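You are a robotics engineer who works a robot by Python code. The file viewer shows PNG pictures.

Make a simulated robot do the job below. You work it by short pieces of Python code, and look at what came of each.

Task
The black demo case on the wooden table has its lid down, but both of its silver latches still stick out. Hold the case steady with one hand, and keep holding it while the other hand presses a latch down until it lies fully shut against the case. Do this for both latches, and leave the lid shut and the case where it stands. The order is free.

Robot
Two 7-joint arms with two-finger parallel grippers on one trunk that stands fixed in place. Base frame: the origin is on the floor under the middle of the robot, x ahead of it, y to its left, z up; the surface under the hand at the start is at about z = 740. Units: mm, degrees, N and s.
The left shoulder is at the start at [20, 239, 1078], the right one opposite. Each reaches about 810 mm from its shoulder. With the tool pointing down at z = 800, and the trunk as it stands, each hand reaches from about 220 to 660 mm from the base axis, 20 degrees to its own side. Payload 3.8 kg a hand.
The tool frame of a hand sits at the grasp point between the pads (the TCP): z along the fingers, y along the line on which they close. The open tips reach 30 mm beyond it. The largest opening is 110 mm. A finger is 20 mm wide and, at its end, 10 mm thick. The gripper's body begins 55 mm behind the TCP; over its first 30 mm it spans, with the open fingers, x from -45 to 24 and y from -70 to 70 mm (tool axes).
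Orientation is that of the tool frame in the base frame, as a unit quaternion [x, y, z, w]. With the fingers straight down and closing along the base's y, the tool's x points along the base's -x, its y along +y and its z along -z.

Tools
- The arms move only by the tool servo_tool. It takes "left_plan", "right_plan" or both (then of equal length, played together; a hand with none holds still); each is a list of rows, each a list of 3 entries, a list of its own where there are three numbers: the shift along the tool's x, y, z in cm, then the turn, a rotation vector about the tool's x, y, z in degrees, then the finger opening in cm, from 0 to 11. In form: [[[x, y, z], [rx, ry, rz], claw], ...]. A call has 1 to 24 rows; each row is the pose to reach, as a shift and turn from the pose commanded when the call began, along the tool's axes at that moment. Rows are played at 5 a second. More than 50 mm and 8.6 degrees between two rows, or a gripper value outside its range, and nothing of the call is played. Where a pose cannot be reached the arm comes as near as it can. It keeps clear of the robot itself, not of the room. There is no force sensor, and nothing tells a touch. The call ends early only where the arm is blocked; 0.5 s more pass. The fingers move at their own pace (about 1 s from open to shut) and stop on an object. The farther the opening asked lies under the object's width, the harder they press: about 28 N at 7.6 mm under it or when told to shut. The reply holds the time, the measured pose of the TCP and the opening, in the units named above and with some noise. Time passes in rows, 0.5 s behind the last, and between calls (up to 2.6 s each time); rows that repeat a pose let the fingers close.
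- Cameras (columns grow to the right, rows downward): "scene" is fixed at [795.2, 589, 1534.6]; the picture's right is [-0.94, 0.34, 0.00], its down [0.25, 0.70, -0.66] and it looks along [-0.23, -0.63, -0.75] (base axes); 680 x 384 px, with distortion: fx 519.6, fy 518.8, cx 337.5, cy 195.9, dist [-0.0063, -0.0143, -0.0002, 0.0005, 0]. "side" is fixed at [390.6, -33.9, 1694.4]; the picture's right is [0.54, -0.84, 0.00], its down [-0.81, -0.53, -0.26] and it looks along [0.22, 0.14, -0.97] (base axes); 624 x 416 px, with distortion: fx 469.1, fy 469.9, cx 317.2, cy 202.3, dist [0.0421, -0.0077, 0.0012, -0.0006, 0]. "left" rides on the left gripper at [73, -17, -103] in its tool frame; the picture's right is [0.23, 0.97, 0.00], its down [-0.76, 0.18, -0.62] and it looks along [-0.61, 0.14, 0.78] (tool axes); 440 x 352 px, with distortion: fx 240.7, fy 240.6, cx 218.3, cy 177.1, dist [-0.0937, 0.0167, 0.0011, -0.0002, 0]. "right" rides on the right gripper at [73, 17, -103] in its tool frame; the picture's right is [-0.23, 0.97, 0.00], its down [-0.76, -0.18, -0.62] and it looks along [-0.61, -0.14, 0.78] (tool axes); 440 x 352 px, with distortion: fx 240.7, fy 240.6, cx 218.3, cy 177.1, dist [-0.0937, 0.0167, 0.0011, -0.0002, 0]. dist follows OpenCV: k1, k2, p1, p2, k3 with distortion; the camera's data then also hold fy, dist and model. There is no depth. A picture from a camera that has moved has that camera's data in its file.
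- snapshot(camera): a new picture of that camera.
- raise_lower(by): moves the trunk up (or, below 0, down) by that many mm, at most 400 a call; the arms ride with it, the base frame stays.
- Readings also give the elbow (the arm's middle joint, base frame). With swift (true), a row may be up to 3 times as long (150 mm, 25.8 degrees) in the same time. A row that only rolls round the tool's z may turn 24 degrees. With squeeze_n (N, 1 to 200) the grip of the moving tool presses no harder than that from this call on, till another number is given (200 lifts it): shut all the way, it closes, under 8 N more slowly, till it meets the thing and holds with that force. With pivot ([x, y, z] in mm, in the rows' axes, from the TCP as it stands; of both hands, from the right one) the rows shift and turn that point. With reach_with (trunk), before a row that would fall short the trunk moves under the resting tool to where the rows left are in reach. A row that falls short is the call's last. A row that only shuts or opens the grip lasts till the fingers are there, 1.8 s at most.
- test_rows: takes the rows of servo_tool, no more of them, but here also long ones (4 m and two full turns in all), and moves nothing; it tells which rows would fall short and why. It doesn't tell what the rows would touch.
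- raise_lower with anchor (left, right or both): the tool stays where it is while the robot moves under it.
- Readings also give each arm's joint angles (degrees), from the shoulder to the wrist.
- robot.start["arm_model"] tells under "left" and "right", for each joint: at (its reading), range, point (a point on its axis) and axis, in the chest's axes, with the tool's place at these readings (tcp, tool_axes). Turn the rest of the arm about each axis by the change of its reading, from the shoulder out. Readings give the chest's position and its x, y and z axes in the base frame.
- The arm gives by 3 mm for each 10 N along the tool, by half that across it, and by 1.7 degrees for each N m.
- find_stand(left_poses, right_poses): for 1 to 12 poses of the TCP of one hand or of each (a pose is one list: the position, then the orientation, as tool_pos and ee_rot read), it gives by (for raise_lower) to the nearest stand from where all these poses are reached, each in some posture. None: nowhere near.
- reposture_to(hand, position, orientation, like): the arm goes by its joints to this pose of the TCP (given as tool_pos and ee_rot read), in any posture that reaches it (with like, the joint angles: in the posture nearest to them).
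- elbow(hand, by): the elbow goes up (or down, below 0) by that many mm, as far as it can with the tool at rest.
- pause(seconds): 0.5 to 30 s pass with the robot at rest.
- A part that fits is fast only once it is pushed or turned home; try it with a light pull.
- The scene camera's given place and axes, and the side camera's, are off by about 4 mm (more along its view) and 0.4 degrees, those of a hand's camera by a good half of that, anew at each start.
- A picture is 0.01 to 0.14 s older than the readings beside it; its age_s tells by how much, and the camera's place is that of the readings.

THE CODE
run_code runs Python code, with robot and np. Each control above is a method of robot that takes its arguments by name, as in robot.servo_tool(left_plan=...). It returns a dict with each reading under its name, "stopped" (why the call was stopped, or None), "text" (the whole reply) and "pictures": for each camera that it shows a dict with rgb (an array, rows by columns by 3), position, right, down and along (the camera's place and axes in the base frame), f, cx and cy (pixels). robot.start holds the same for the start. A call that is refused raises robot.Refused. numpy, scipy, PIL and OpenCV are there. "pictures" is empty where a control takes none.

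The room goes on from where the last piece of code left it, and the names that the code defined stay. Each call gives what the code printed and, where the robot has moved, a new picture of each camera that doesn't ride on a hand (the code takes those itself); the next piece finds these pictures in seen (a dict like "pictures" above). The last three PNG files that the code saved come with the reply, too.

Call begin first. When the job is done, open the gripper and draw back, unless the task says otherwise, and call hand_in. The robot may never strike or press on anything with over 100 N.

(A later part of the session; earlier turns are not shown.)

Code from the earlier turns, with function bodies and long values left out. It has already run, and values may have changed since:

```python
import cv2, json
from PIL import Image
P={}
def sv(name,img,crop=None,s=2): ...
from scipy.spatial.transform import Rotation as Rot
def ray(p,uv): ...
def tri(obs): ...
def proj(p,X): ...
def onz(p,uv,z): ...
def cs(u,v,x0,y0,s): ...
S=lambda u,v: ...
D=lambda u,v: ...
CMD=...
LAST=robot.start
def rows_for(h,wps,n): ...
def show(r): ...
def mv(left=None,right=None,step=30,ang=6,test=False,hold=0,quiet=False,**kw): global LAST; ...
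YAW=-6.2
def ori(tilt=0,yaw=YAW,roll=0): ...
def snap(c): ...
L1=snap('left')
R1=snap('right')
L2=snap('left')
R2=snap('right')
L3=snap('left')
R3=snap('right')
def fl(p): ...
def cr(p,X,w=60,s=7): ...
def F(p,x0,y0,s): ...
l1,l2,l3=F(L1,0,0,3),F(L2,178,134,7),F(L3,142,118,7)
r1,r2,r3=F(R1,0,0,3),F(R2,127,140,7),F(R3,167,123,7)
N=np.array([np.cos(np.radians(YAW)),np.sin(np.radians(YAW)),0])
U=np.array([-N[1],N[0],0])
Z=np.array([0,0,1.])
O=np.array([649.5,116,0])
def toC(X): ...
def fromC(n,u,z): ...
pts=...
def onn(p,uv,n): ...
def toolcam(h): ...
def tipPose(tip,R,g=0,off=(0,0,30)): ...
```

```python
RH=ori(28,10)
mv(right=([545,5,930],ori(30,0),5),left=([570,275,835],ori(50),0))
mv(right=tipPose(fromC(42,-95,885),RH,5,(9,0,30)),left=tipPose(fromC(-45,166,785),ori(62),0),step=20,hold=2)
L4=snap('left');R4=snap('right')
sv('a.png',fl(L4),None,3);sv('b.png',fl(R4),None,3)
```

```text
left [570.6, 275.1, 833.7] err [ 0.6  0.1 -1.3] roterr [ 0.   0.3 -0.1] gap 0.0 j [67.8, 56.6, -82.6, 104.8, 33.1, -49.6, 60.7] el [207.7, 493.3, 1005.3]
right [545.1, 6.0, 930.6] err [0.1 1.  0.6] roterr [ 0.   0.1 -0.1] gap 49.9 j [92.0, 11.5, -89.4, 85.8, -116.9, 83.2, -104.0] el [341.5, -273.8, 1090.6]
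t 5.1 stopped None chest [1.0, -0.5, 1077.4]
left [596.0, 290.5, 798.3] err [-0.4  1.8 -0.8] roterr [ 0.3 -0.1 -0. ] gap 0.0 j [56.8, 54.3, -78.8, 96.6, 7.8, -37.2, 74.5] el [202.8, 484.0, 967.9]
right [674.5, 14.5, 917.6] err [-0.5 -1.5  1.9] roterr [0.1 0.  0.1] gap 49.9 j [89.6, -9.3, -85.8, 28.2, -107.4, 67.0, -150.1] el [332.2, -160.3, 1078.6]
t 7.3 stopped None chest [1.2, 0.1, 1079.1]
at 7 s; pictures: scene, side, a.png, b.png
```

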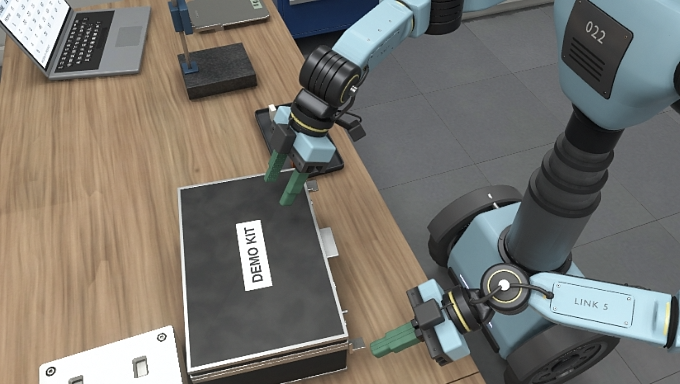

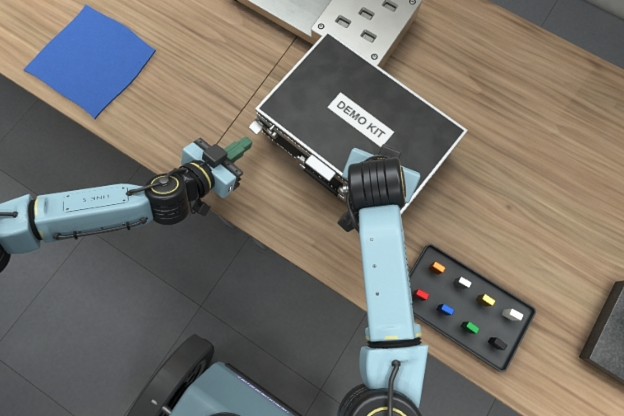

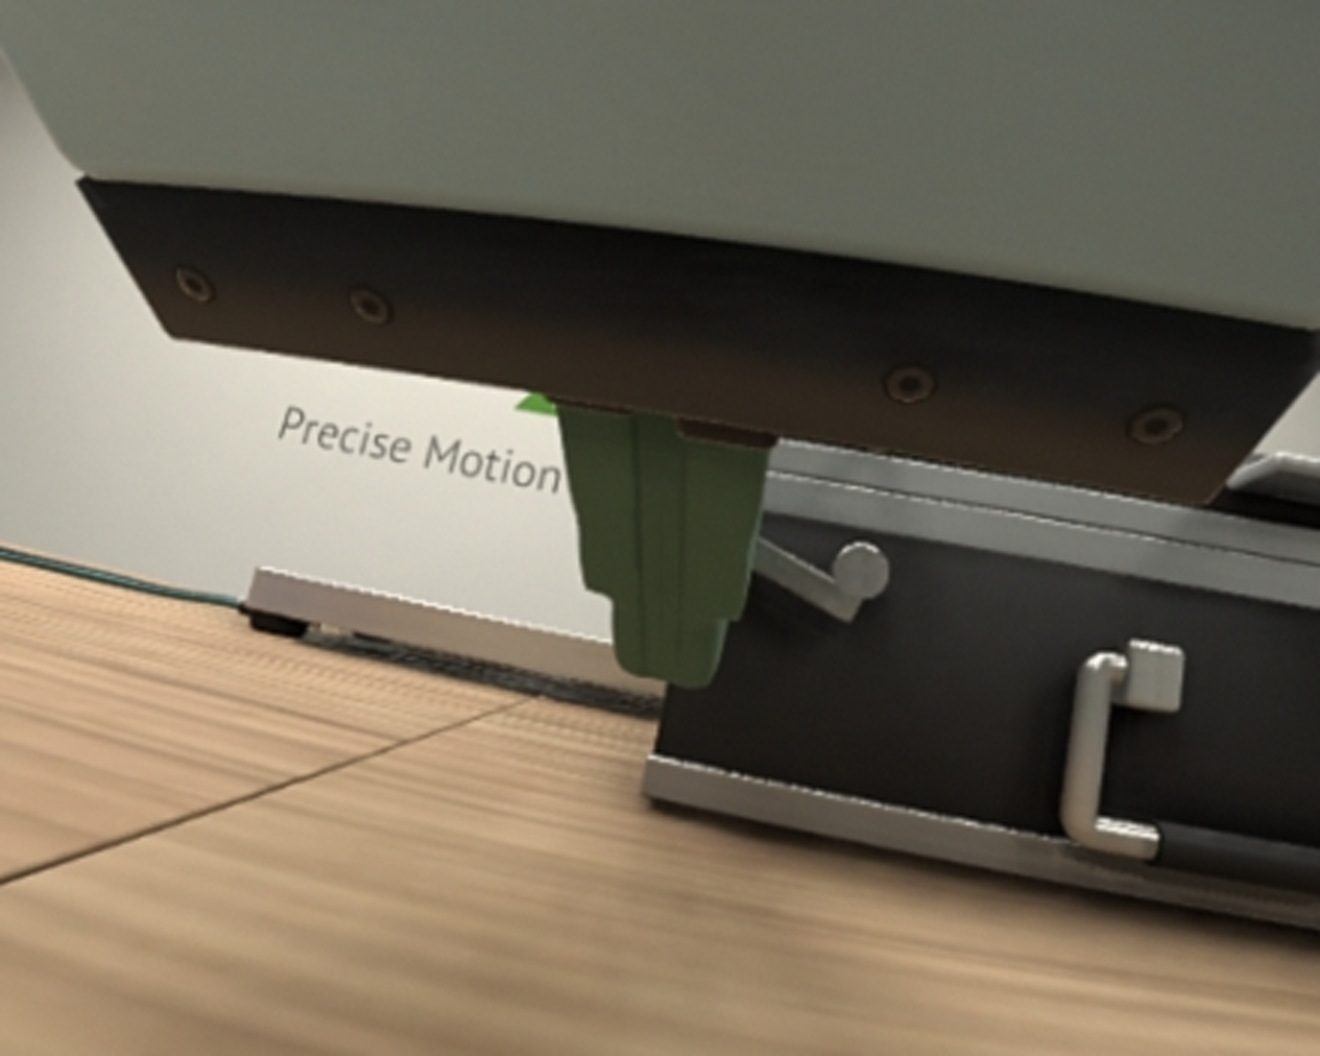

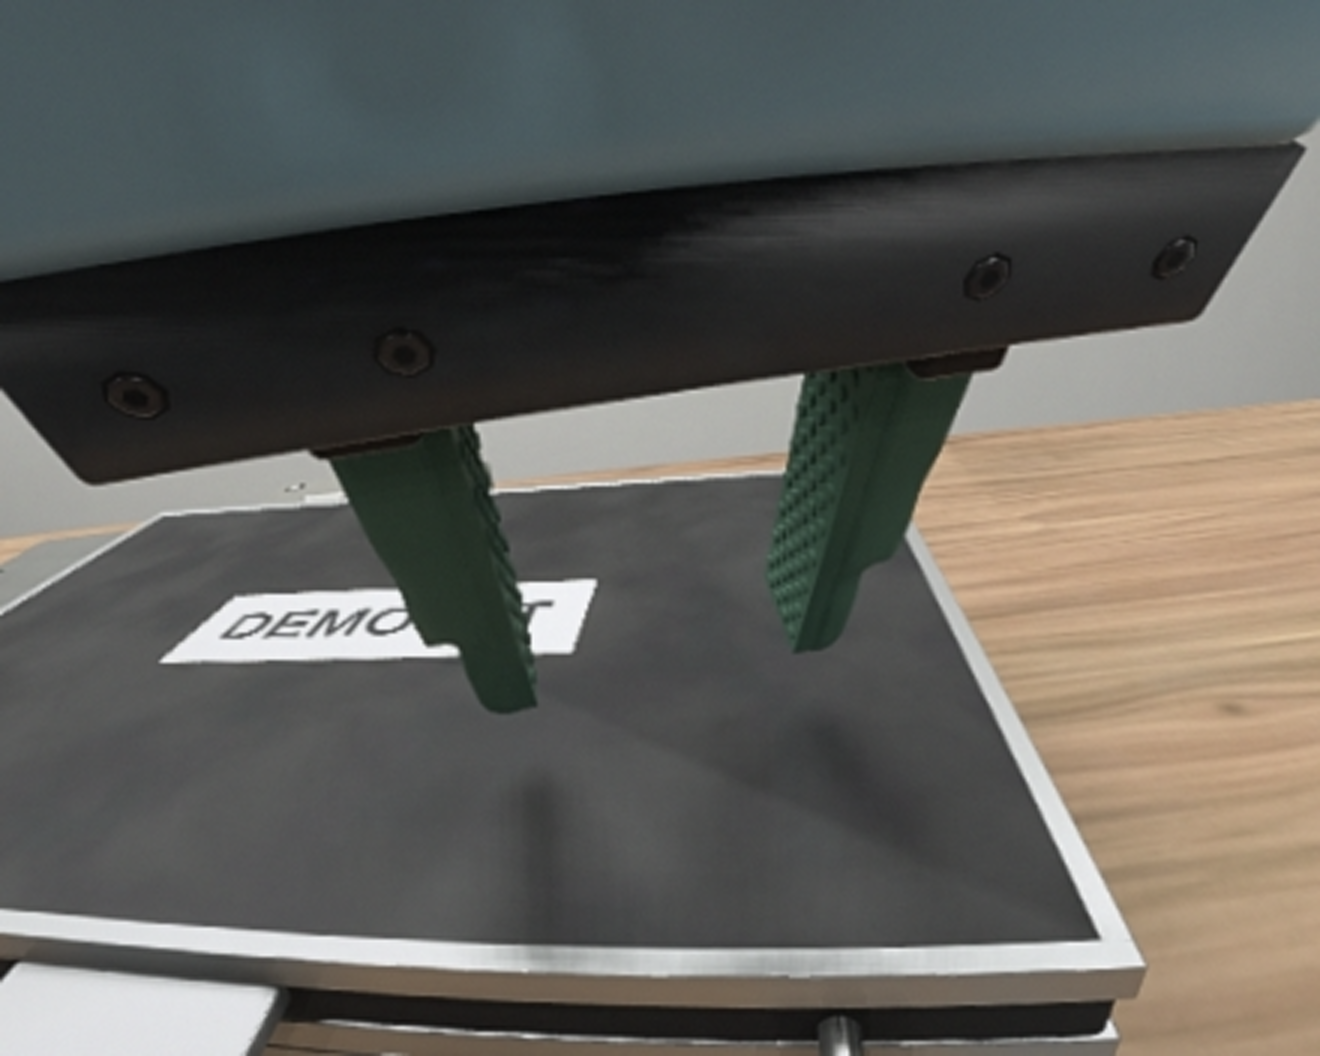

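```python
l4=F(L4,0,0,3)
X,e=tri(pts['Lpiv']+[l4(860,570)]);print('Lpiv',toC(X),e)
X,e=tri([l1(592,752),l4(643,797)]);print('bottom corner',toC(X),e)
def avg(h,n=3):
    ps=[];qs=[]
    for i in range(n):
        r=robot.pause(seconds=0.5);ps.append(r[h+'_tool_pos']);qs.append(r[h+'_ee_rot'])
    return np.mean(ps,0),Rot.from_quat(qs).mean()
def rep(h,tag=''):
    p,q=avg(h);e=p-CMD[h][0]
    print(tag,h,'err nuz',np.array([e@N,e@U,e[2]]).round(1),'rot',(q*CMD[h][1].inv()).as_rotvec(degrees=True).round(2),'tip',toC(p+q.apply([0,0,30])))
    return p,q
for z in(873,868,865,863,861):
    mv(right=tipPose(fromC(42,-95,z),RH,5,(9,0,30)),step=4,quiet=True);rep('right',z)
R5=snap('right');sv('b.png',fl(R5),None,3)
```

```text
Lpiv [-12.3 124.7 810.3] [0.9, 1.0, 1.2, 0.4]
bottom corner [ -4.7 168.4 742.4] [0.6, 0.6]
873 right err nuz [-1.1 -2.   1.8] rot [0.09 0.02 0.07] tip [ 48.5 -94.7 879. ]
868 right err nuz [ 0.5 -2.2  1.6] rot [0.09 0.02 0.07] tip [ 50.1 -94.9 873.8]
865 right err nuz [-1.  -1.6  0.6] rot [0.09 0.02 0.07] tip [ 48.6 -94.4 869.8]
863 right err nuz [ 0.6 -2.5  1.8] rot [ 0.01  0.01 -0.07] tip [ 50.3 -95.3 869. ]
861 right err nuz [ 0.6 -2.2  3.8] rot [-0.05 -0.02  0.16] tip [ 50.2 -95.  869. ]
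at 18 s; pictures: scene, side, b.png
```

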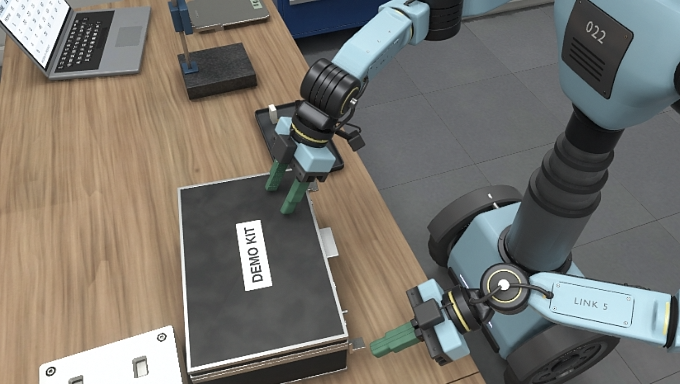

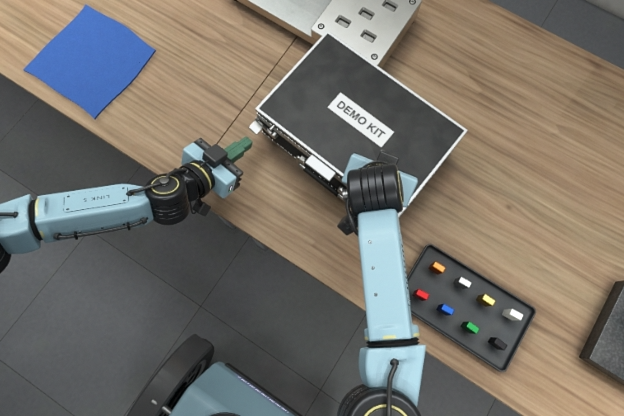

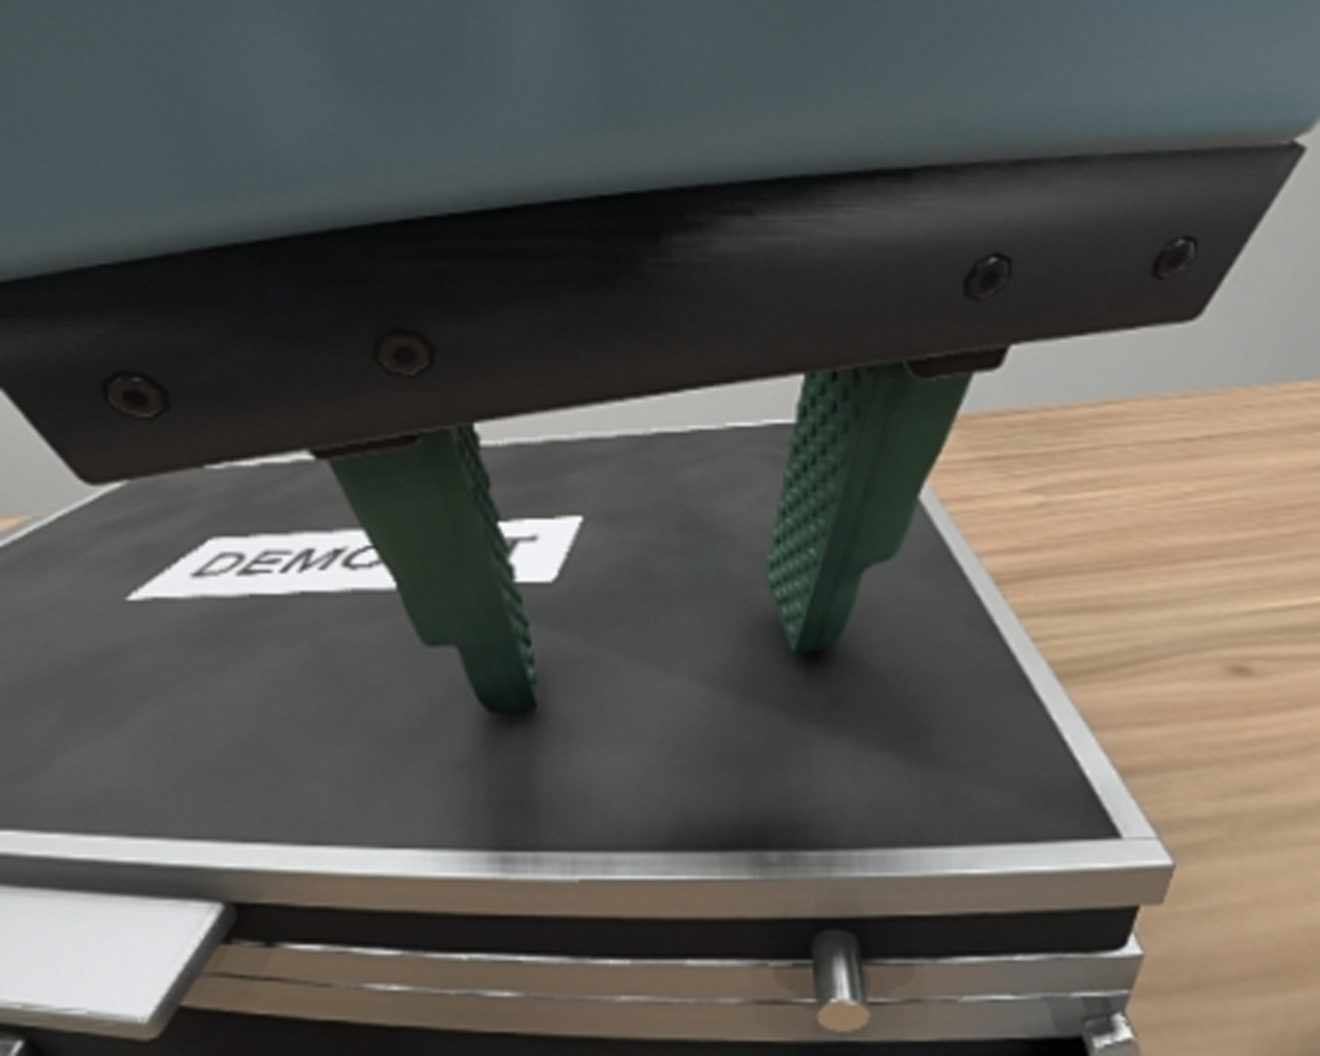

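```python
mv(right=tipPose(fromC(42.7,-95,858.5),RH,5,(9,0,30)),step=2,quiet=True);rep('right','hold')
RP=ori(62)
PIV={'left':(124.7,811.0),'right':(-121.5,812.5)}
BIAS={'left':np.array([0,-1.0,0.5]),'right':np.array([0,0,0.])}
def push(h,th,n=-14.7):
    s=1 if h=='left' else -1
    a=np.interp(th,[30,85],[37,43]);t=np.radians(th)
    u=PIV[h][0]+s*(a*np.cos(t)+13.5*np.sin(t)+10); z=PIV[h][1]+a*np.sin(t)-13.5*np.cos(t)-16.8
    b=BIAS[h]
    return tipPose(fromC(n+b[0],u+b[1],z+b[2]),RP,0)
def arc(h,t0,t1,d=3):
    global LAST
    ths=np.linspace(t0,t1,int(np.ceil(abs(t1-t0)/d))+1)[1:]
    w=[push(h,t) for t in ths]
    r=robot.servo_tool(**{h+'_plan':rows_for(h,w,[1]*len(w))});LAST=r
    CMD[h]=[np.array(w[-1][0]),w[-1][1],w[-1][2]]
    if r['stopped']: print(r['text'])
    return r
mv(left=push('left',6,-40),step=8,quiet=True)
mv(left=push('left',6),step=5,quiet=True);rep('left',6)
A=snap('left');s1=snap('scene');d1=snap('side')
sv('a.png',fl(A),(130,100,340,270),5)
Image.fromarray(np.hstack([cv2.resize(s1['rgb'][290:380,320:420],None,fx=8,fy=8,interpolation=cv2.INTER_CUBIC),cv2.resize(d1['rgb'][90:180,215:315],None,fx=8,fy=8,interpolation=cv2.INTER_CUBIC)])).save('b.png')
```

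```text
hold right err nuz [-1.  -2.3  5.4] rot [-0.04 -0.13  0.16] tip [ 49.4 -95.1 868.1]
6 left err nuz [-1.7  1.1 -0.6] rot [ 0.28  0.02 -0.05] tip [-16.4 173.1 784.5]
at 24 s; pictures: scene, side, a.png, b.png
```

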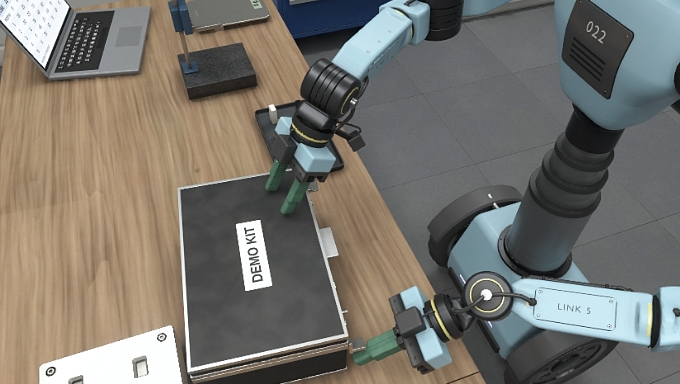

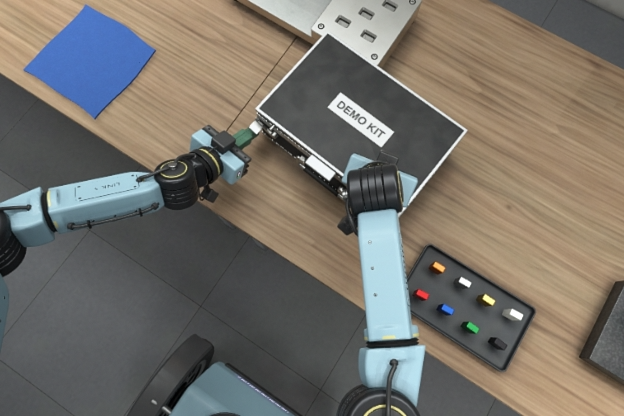

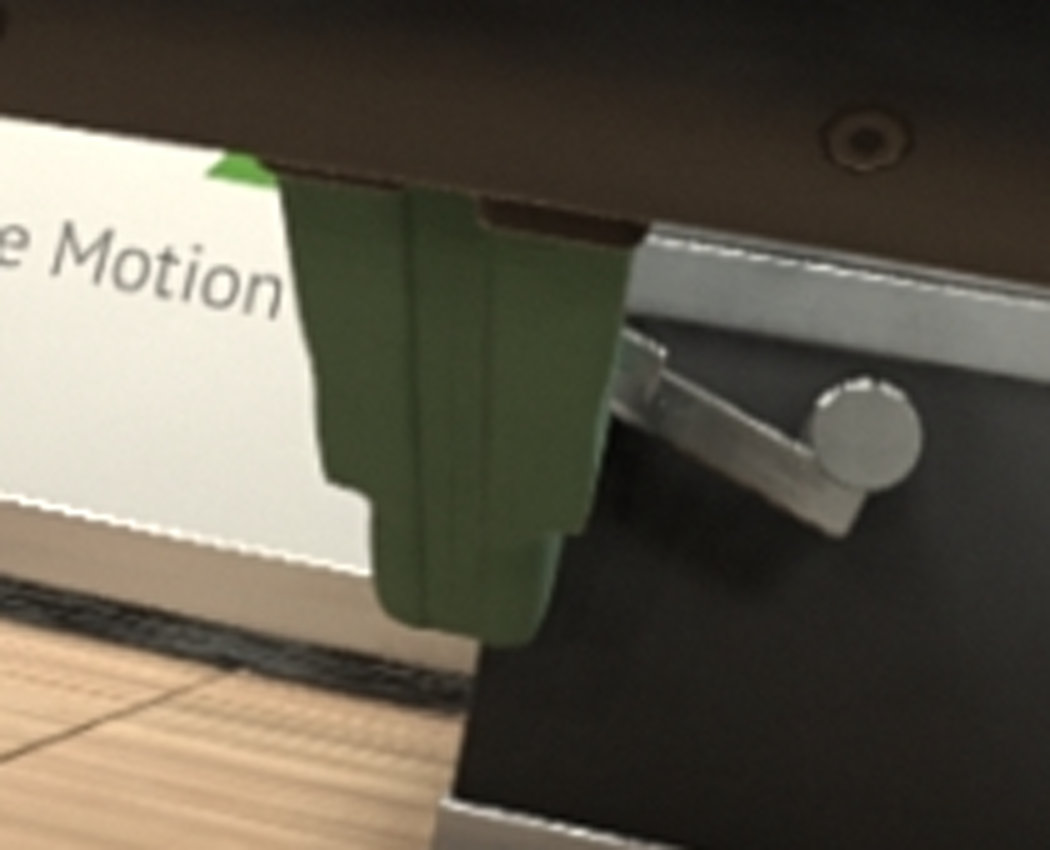

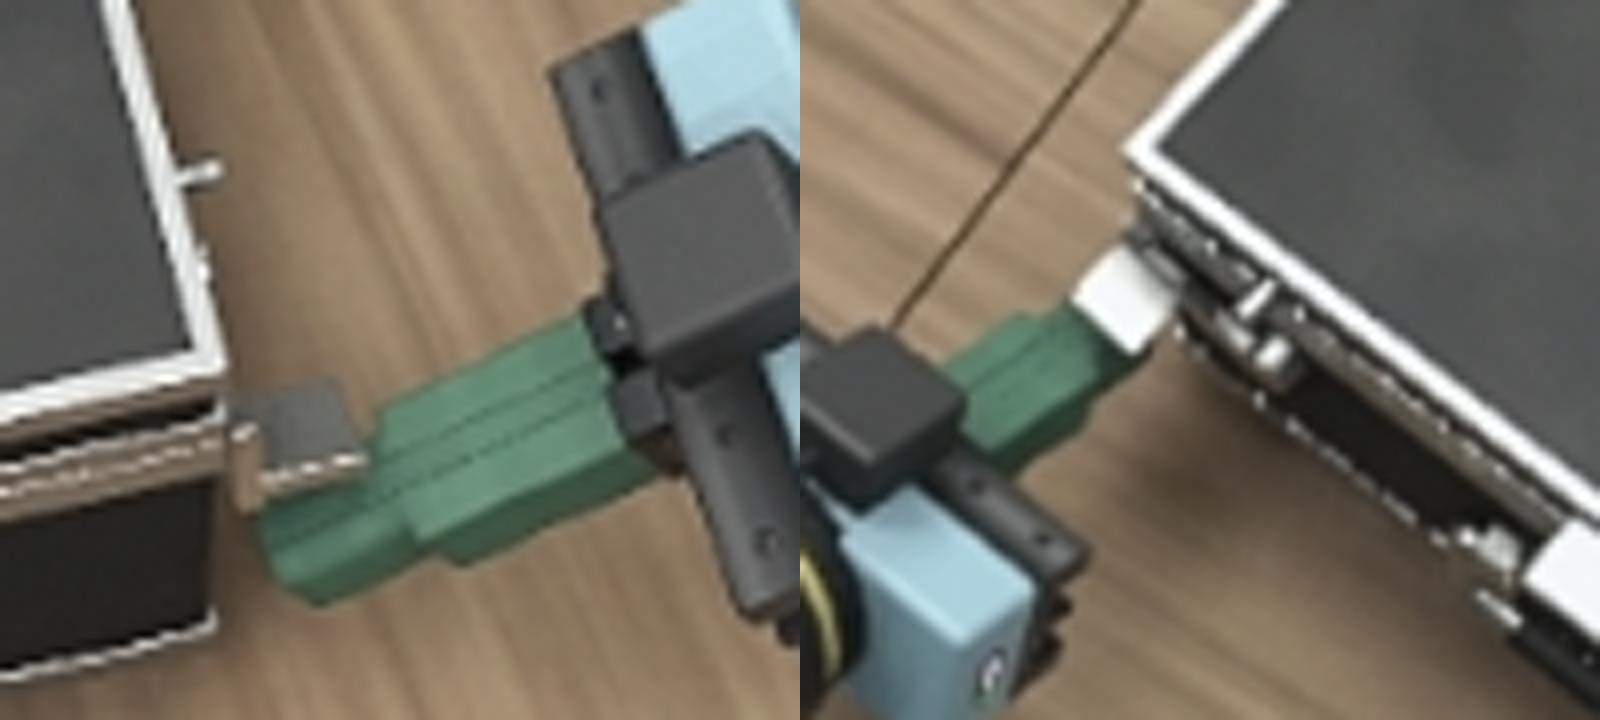

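```python
def look(h):
    A=snap(h);s1=snap('scene');d1=snap('side')
    sv('a.png',fl(A),(130,100,340,270) if h=='left' else (100,100,310,270),5)
    if h=='left': a,b=s1['rgb'][280:370,310:410],d1['rgb'][90:180,215:315]
    else: a,b=s1['rgb'][150:240,275:375],d1['rgb'][180:270,330:430]
    Image.fromarray(np.hstack([cv2.resize(x,None,fx=8,fy=8,interpolation=cv2.INTER_CUBIC) for x in(a,b)])).save('b.png')
    return A,s1,d1
arc('left',6,33);rep('left',33)
arc('left',33,55);rep('left',55);rep('right','hold')
A=look('left')
```

```text
33 left err nuz [ 0.6  0.5 -2.5] rot [ 0.26  0.02 -0.02] tip [-14.1 172.9 801.2]
55 left err nuz [ 0.   0.5 -2.3] rot [0.22 0.02 0.05] tip [-14.7 168.1 817.2]
hold right err nuz [-1.  -2.3  5.4] rot [-0.04 -0.13  0.16] tip [ 49.4 -95.1 868.1]
at 33 s; pictures: scene, side, a.png, b.png
```

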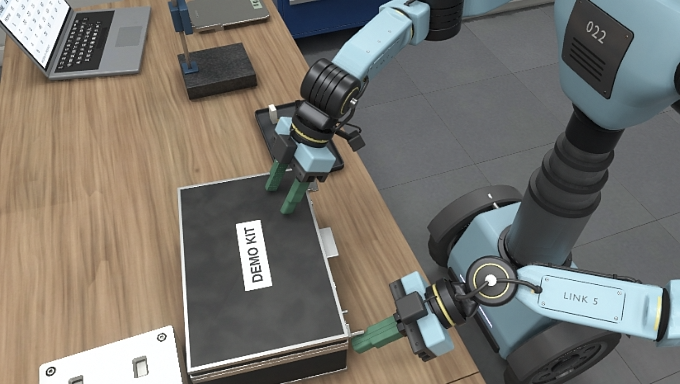

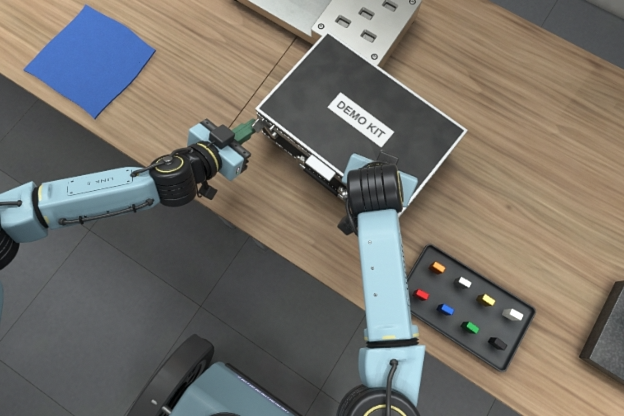

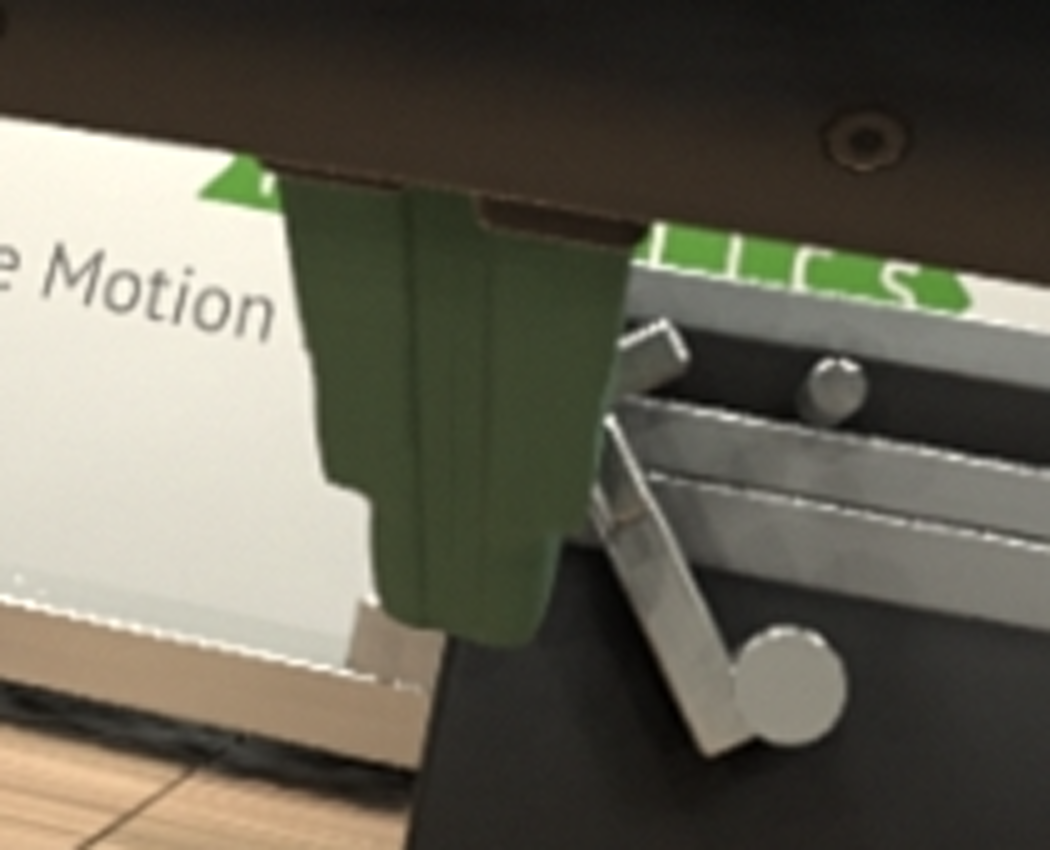

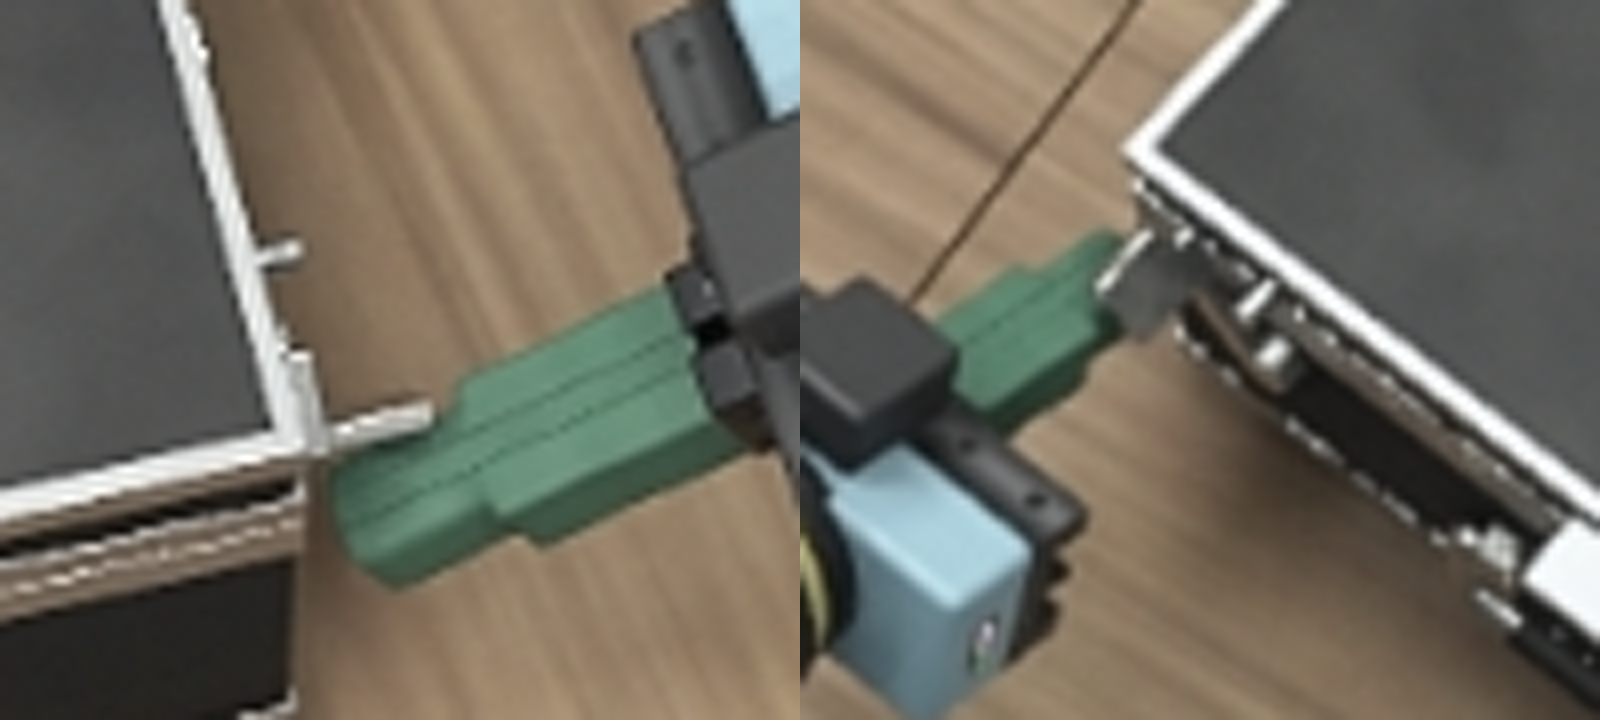

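```python
def rect(p,h,n=-10,s=10,name=None):
    u0,z0=PIV[h]
    us=u0+np.arange(45,-45,-1/s);zs=z0+np.arange(65,-20,-1/s)
    UU,ZZ=np.meshgrid(us,zs)
    X=O+n*N+UU.reshape(-1,1)*U+ZZ.reshape(-1,1)*Z
    Xc=X-p['position'];c=np.stack([Xc@p['right'],Xc@p['down'],Xc@p['along']],1)
    x,y=c[:,0]/c[:,2],c[:,1]/c[:,2];k1,k2,p1,p2,k3=p['dist'];r2=x*x+y*y;f=1+k1*r2+k2*r2*r2
    xd=x*f+2*p1*x*y+p2*(r2+2*x*x);yd=y*f+p1*(r2+2*y*y)+2*p2*x*y
    m1=(xd*p['f']+p['cx']).reshape(UU.shape).astype('f4');m2=(yd*p['fy']+p['cy']).reshape(UU.shape).astype('f4')
    im=cv2.remap(p['rgb'],m1,m2,cv2.INTER_CUBIC)
    im=(255*(im/255.)**0.75).astype('u1')
    if name: Image.fromarray(im).save(name)
    return im
arc('left',55,76);rep('left',76)
arc('left',76,86,2);rep('left',86);rep('right','hold')
A=look('left');rect(A[0],'left',name='c.png');
```

```text
76 left err nuz [ 0.3  1.2 -1. ] rot [ 0.28  0.02 -0.05] tip [-14.4 158.2 831.2]
86 left err nuz [ 0.1  0.4 -1.3] rot [ 0.28  0.02 -0.05] tip [-14.6 150.7 835.3]
hold right err nuz [-1.  -2.3  5.4] rot [-0.04 -0.13  0.16] tip [ 49.4 -95.1 868.1]
at 40 s; pictures: scene, side, a.png, b.png, c.png
```

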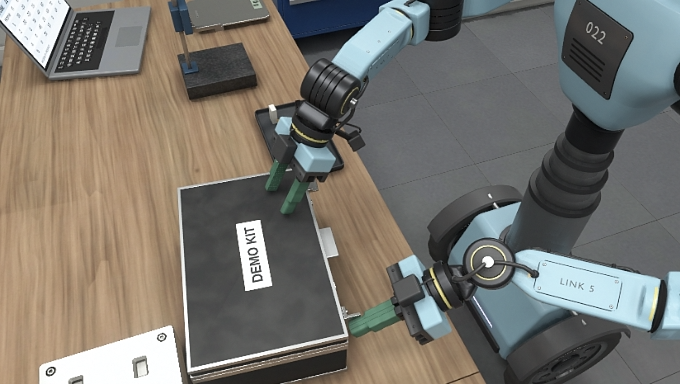

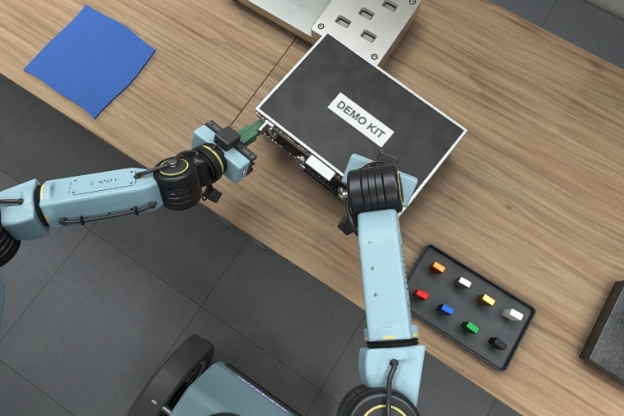

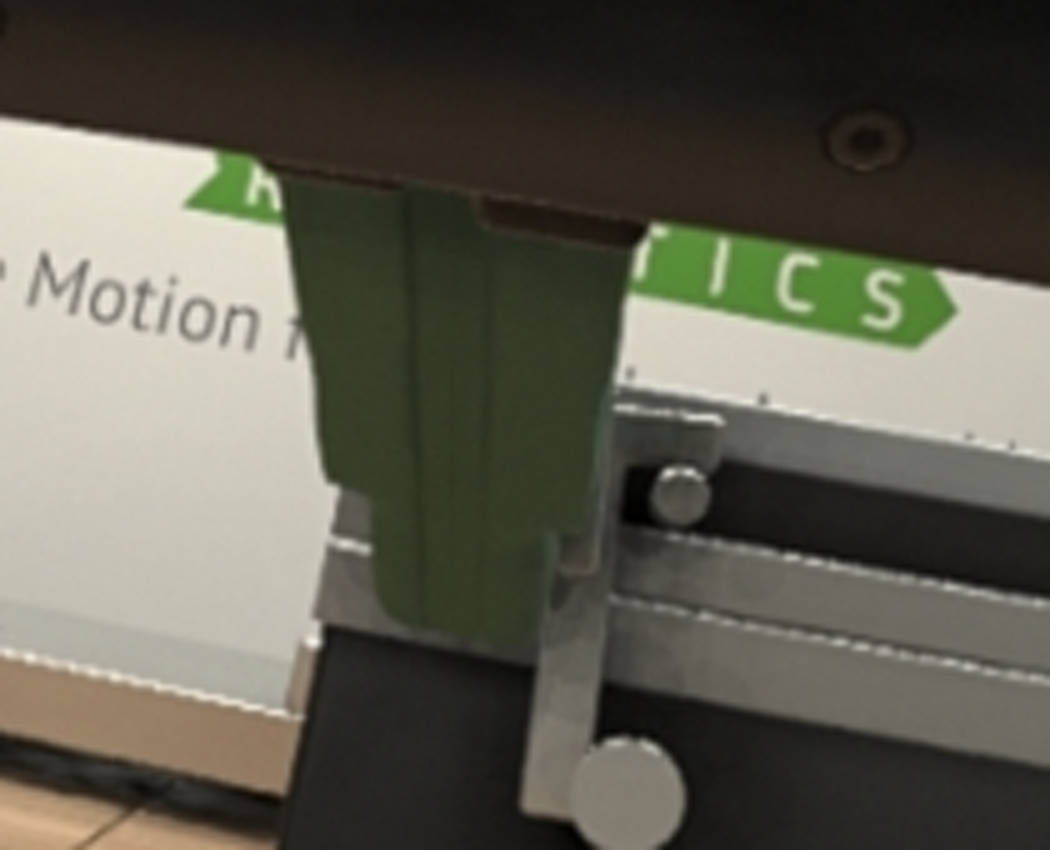

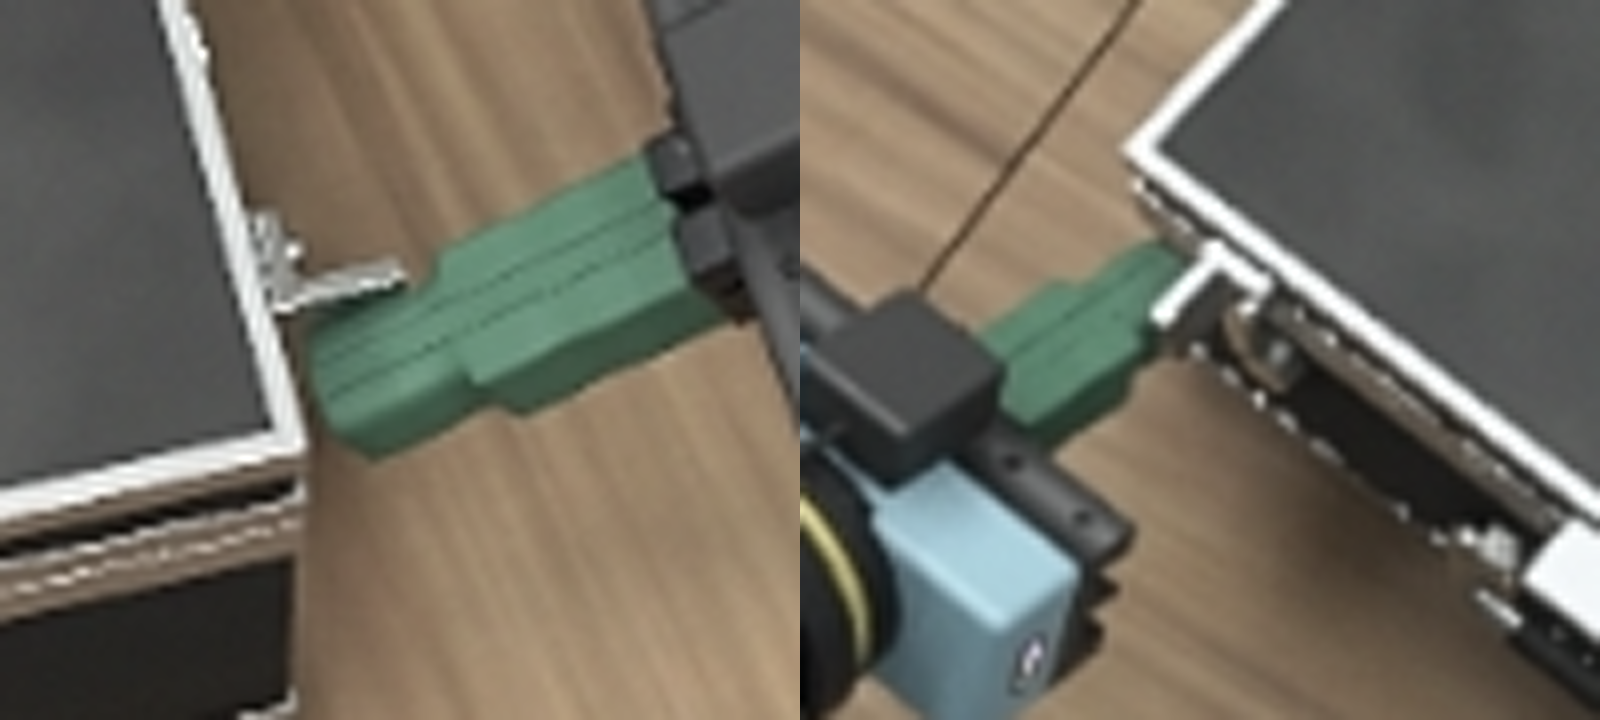

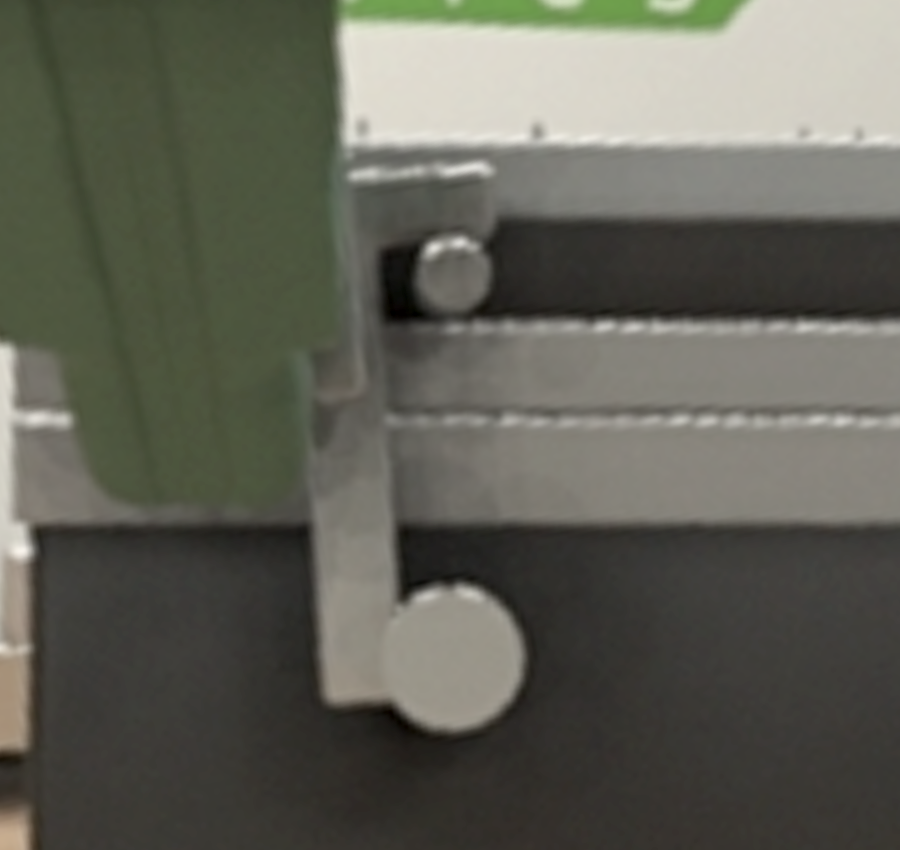

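```python
ims=[];prev=86
for th in(89,91.5,94):
    arc('left',prev,th,1.5);prev=th;rep('left',th)
    ims.append(rect(snap('left'),'left')[100:780,220:620])
rep('right','hold')
Image.fromarray(np.hstack(ims)).save('c.png')
```

```text
89 left err nuz [ 0.1  0.  -1.3] rot [ 0.28  0.02 -0.05] tip [-14.6 148.  836.1]
91.5 left err nuz [-0.4  1.4 -2.1] rot [0.31 0.02 0.05] tip [-15.2 147.5 835.9]
94 left err nuz [-0.7  3.  -2.6] rot [0.42 0.01 0.16] tip [-15.5 147.3 835.9]
hold right err nuz [-0.9 -2.3  5.4] rot [-0.04 -0.13  0.16] tip [ 49.5 -95.  868.1]
at 48 s; pictures: scene, side, c.png
```

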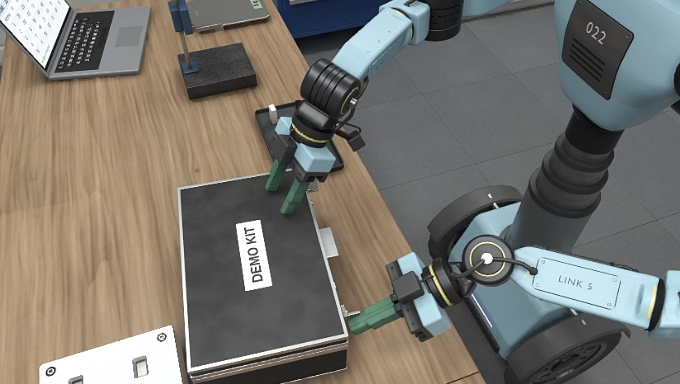

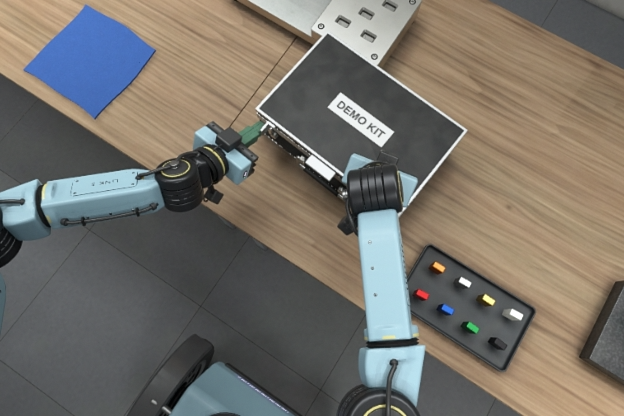

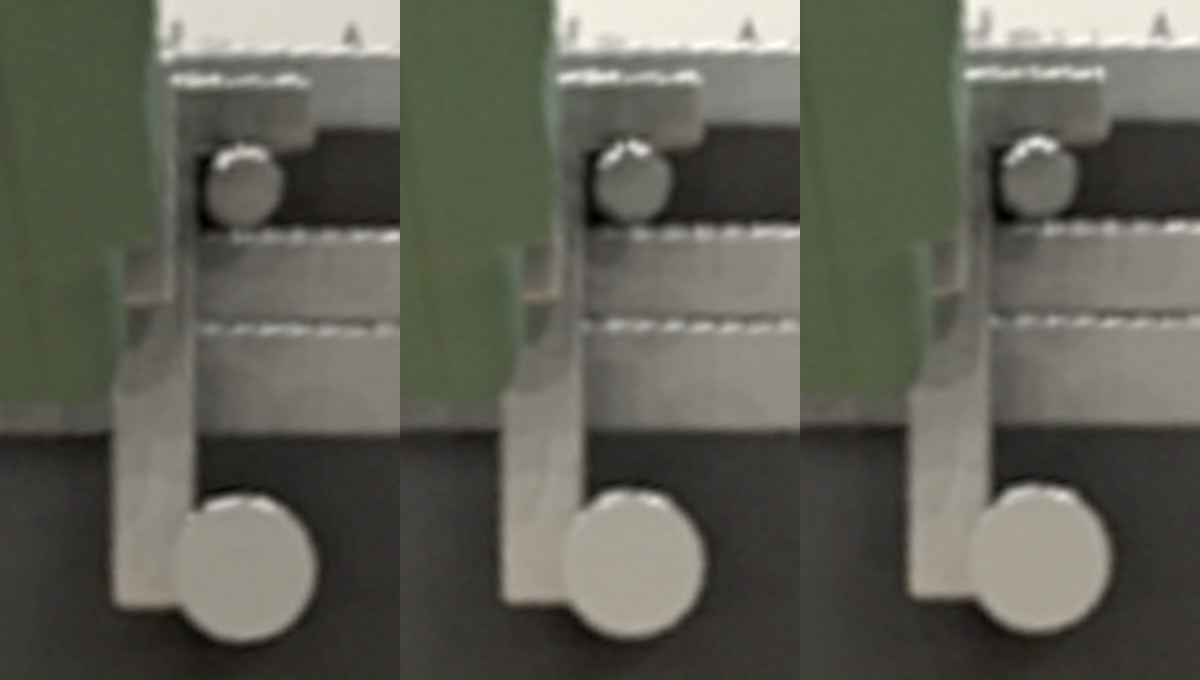

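```python
p=CMD['left'][0]
mv(left=(p+12*U,RP,0),step=3,quiet=True)
mv(left=(p+22*U-45*N,RP,0),step=10,quiet=True);rep('left')
A=look('left');rect(A[0],'left',name='c.png');
LH=ori(28,-12)
mv(left=tipPose(fromC(42,95,885),LH,5,(9,0,30)),test=True)
```

```text
left err nuz [-0.2  1.7 -0.8] rot [ 0.24 -0.08 -0.21] tip [-59.9 167.8 837.8]
every row is in reach
at 52 s; pictures: scene, side, a.png, b.png, c.png
```

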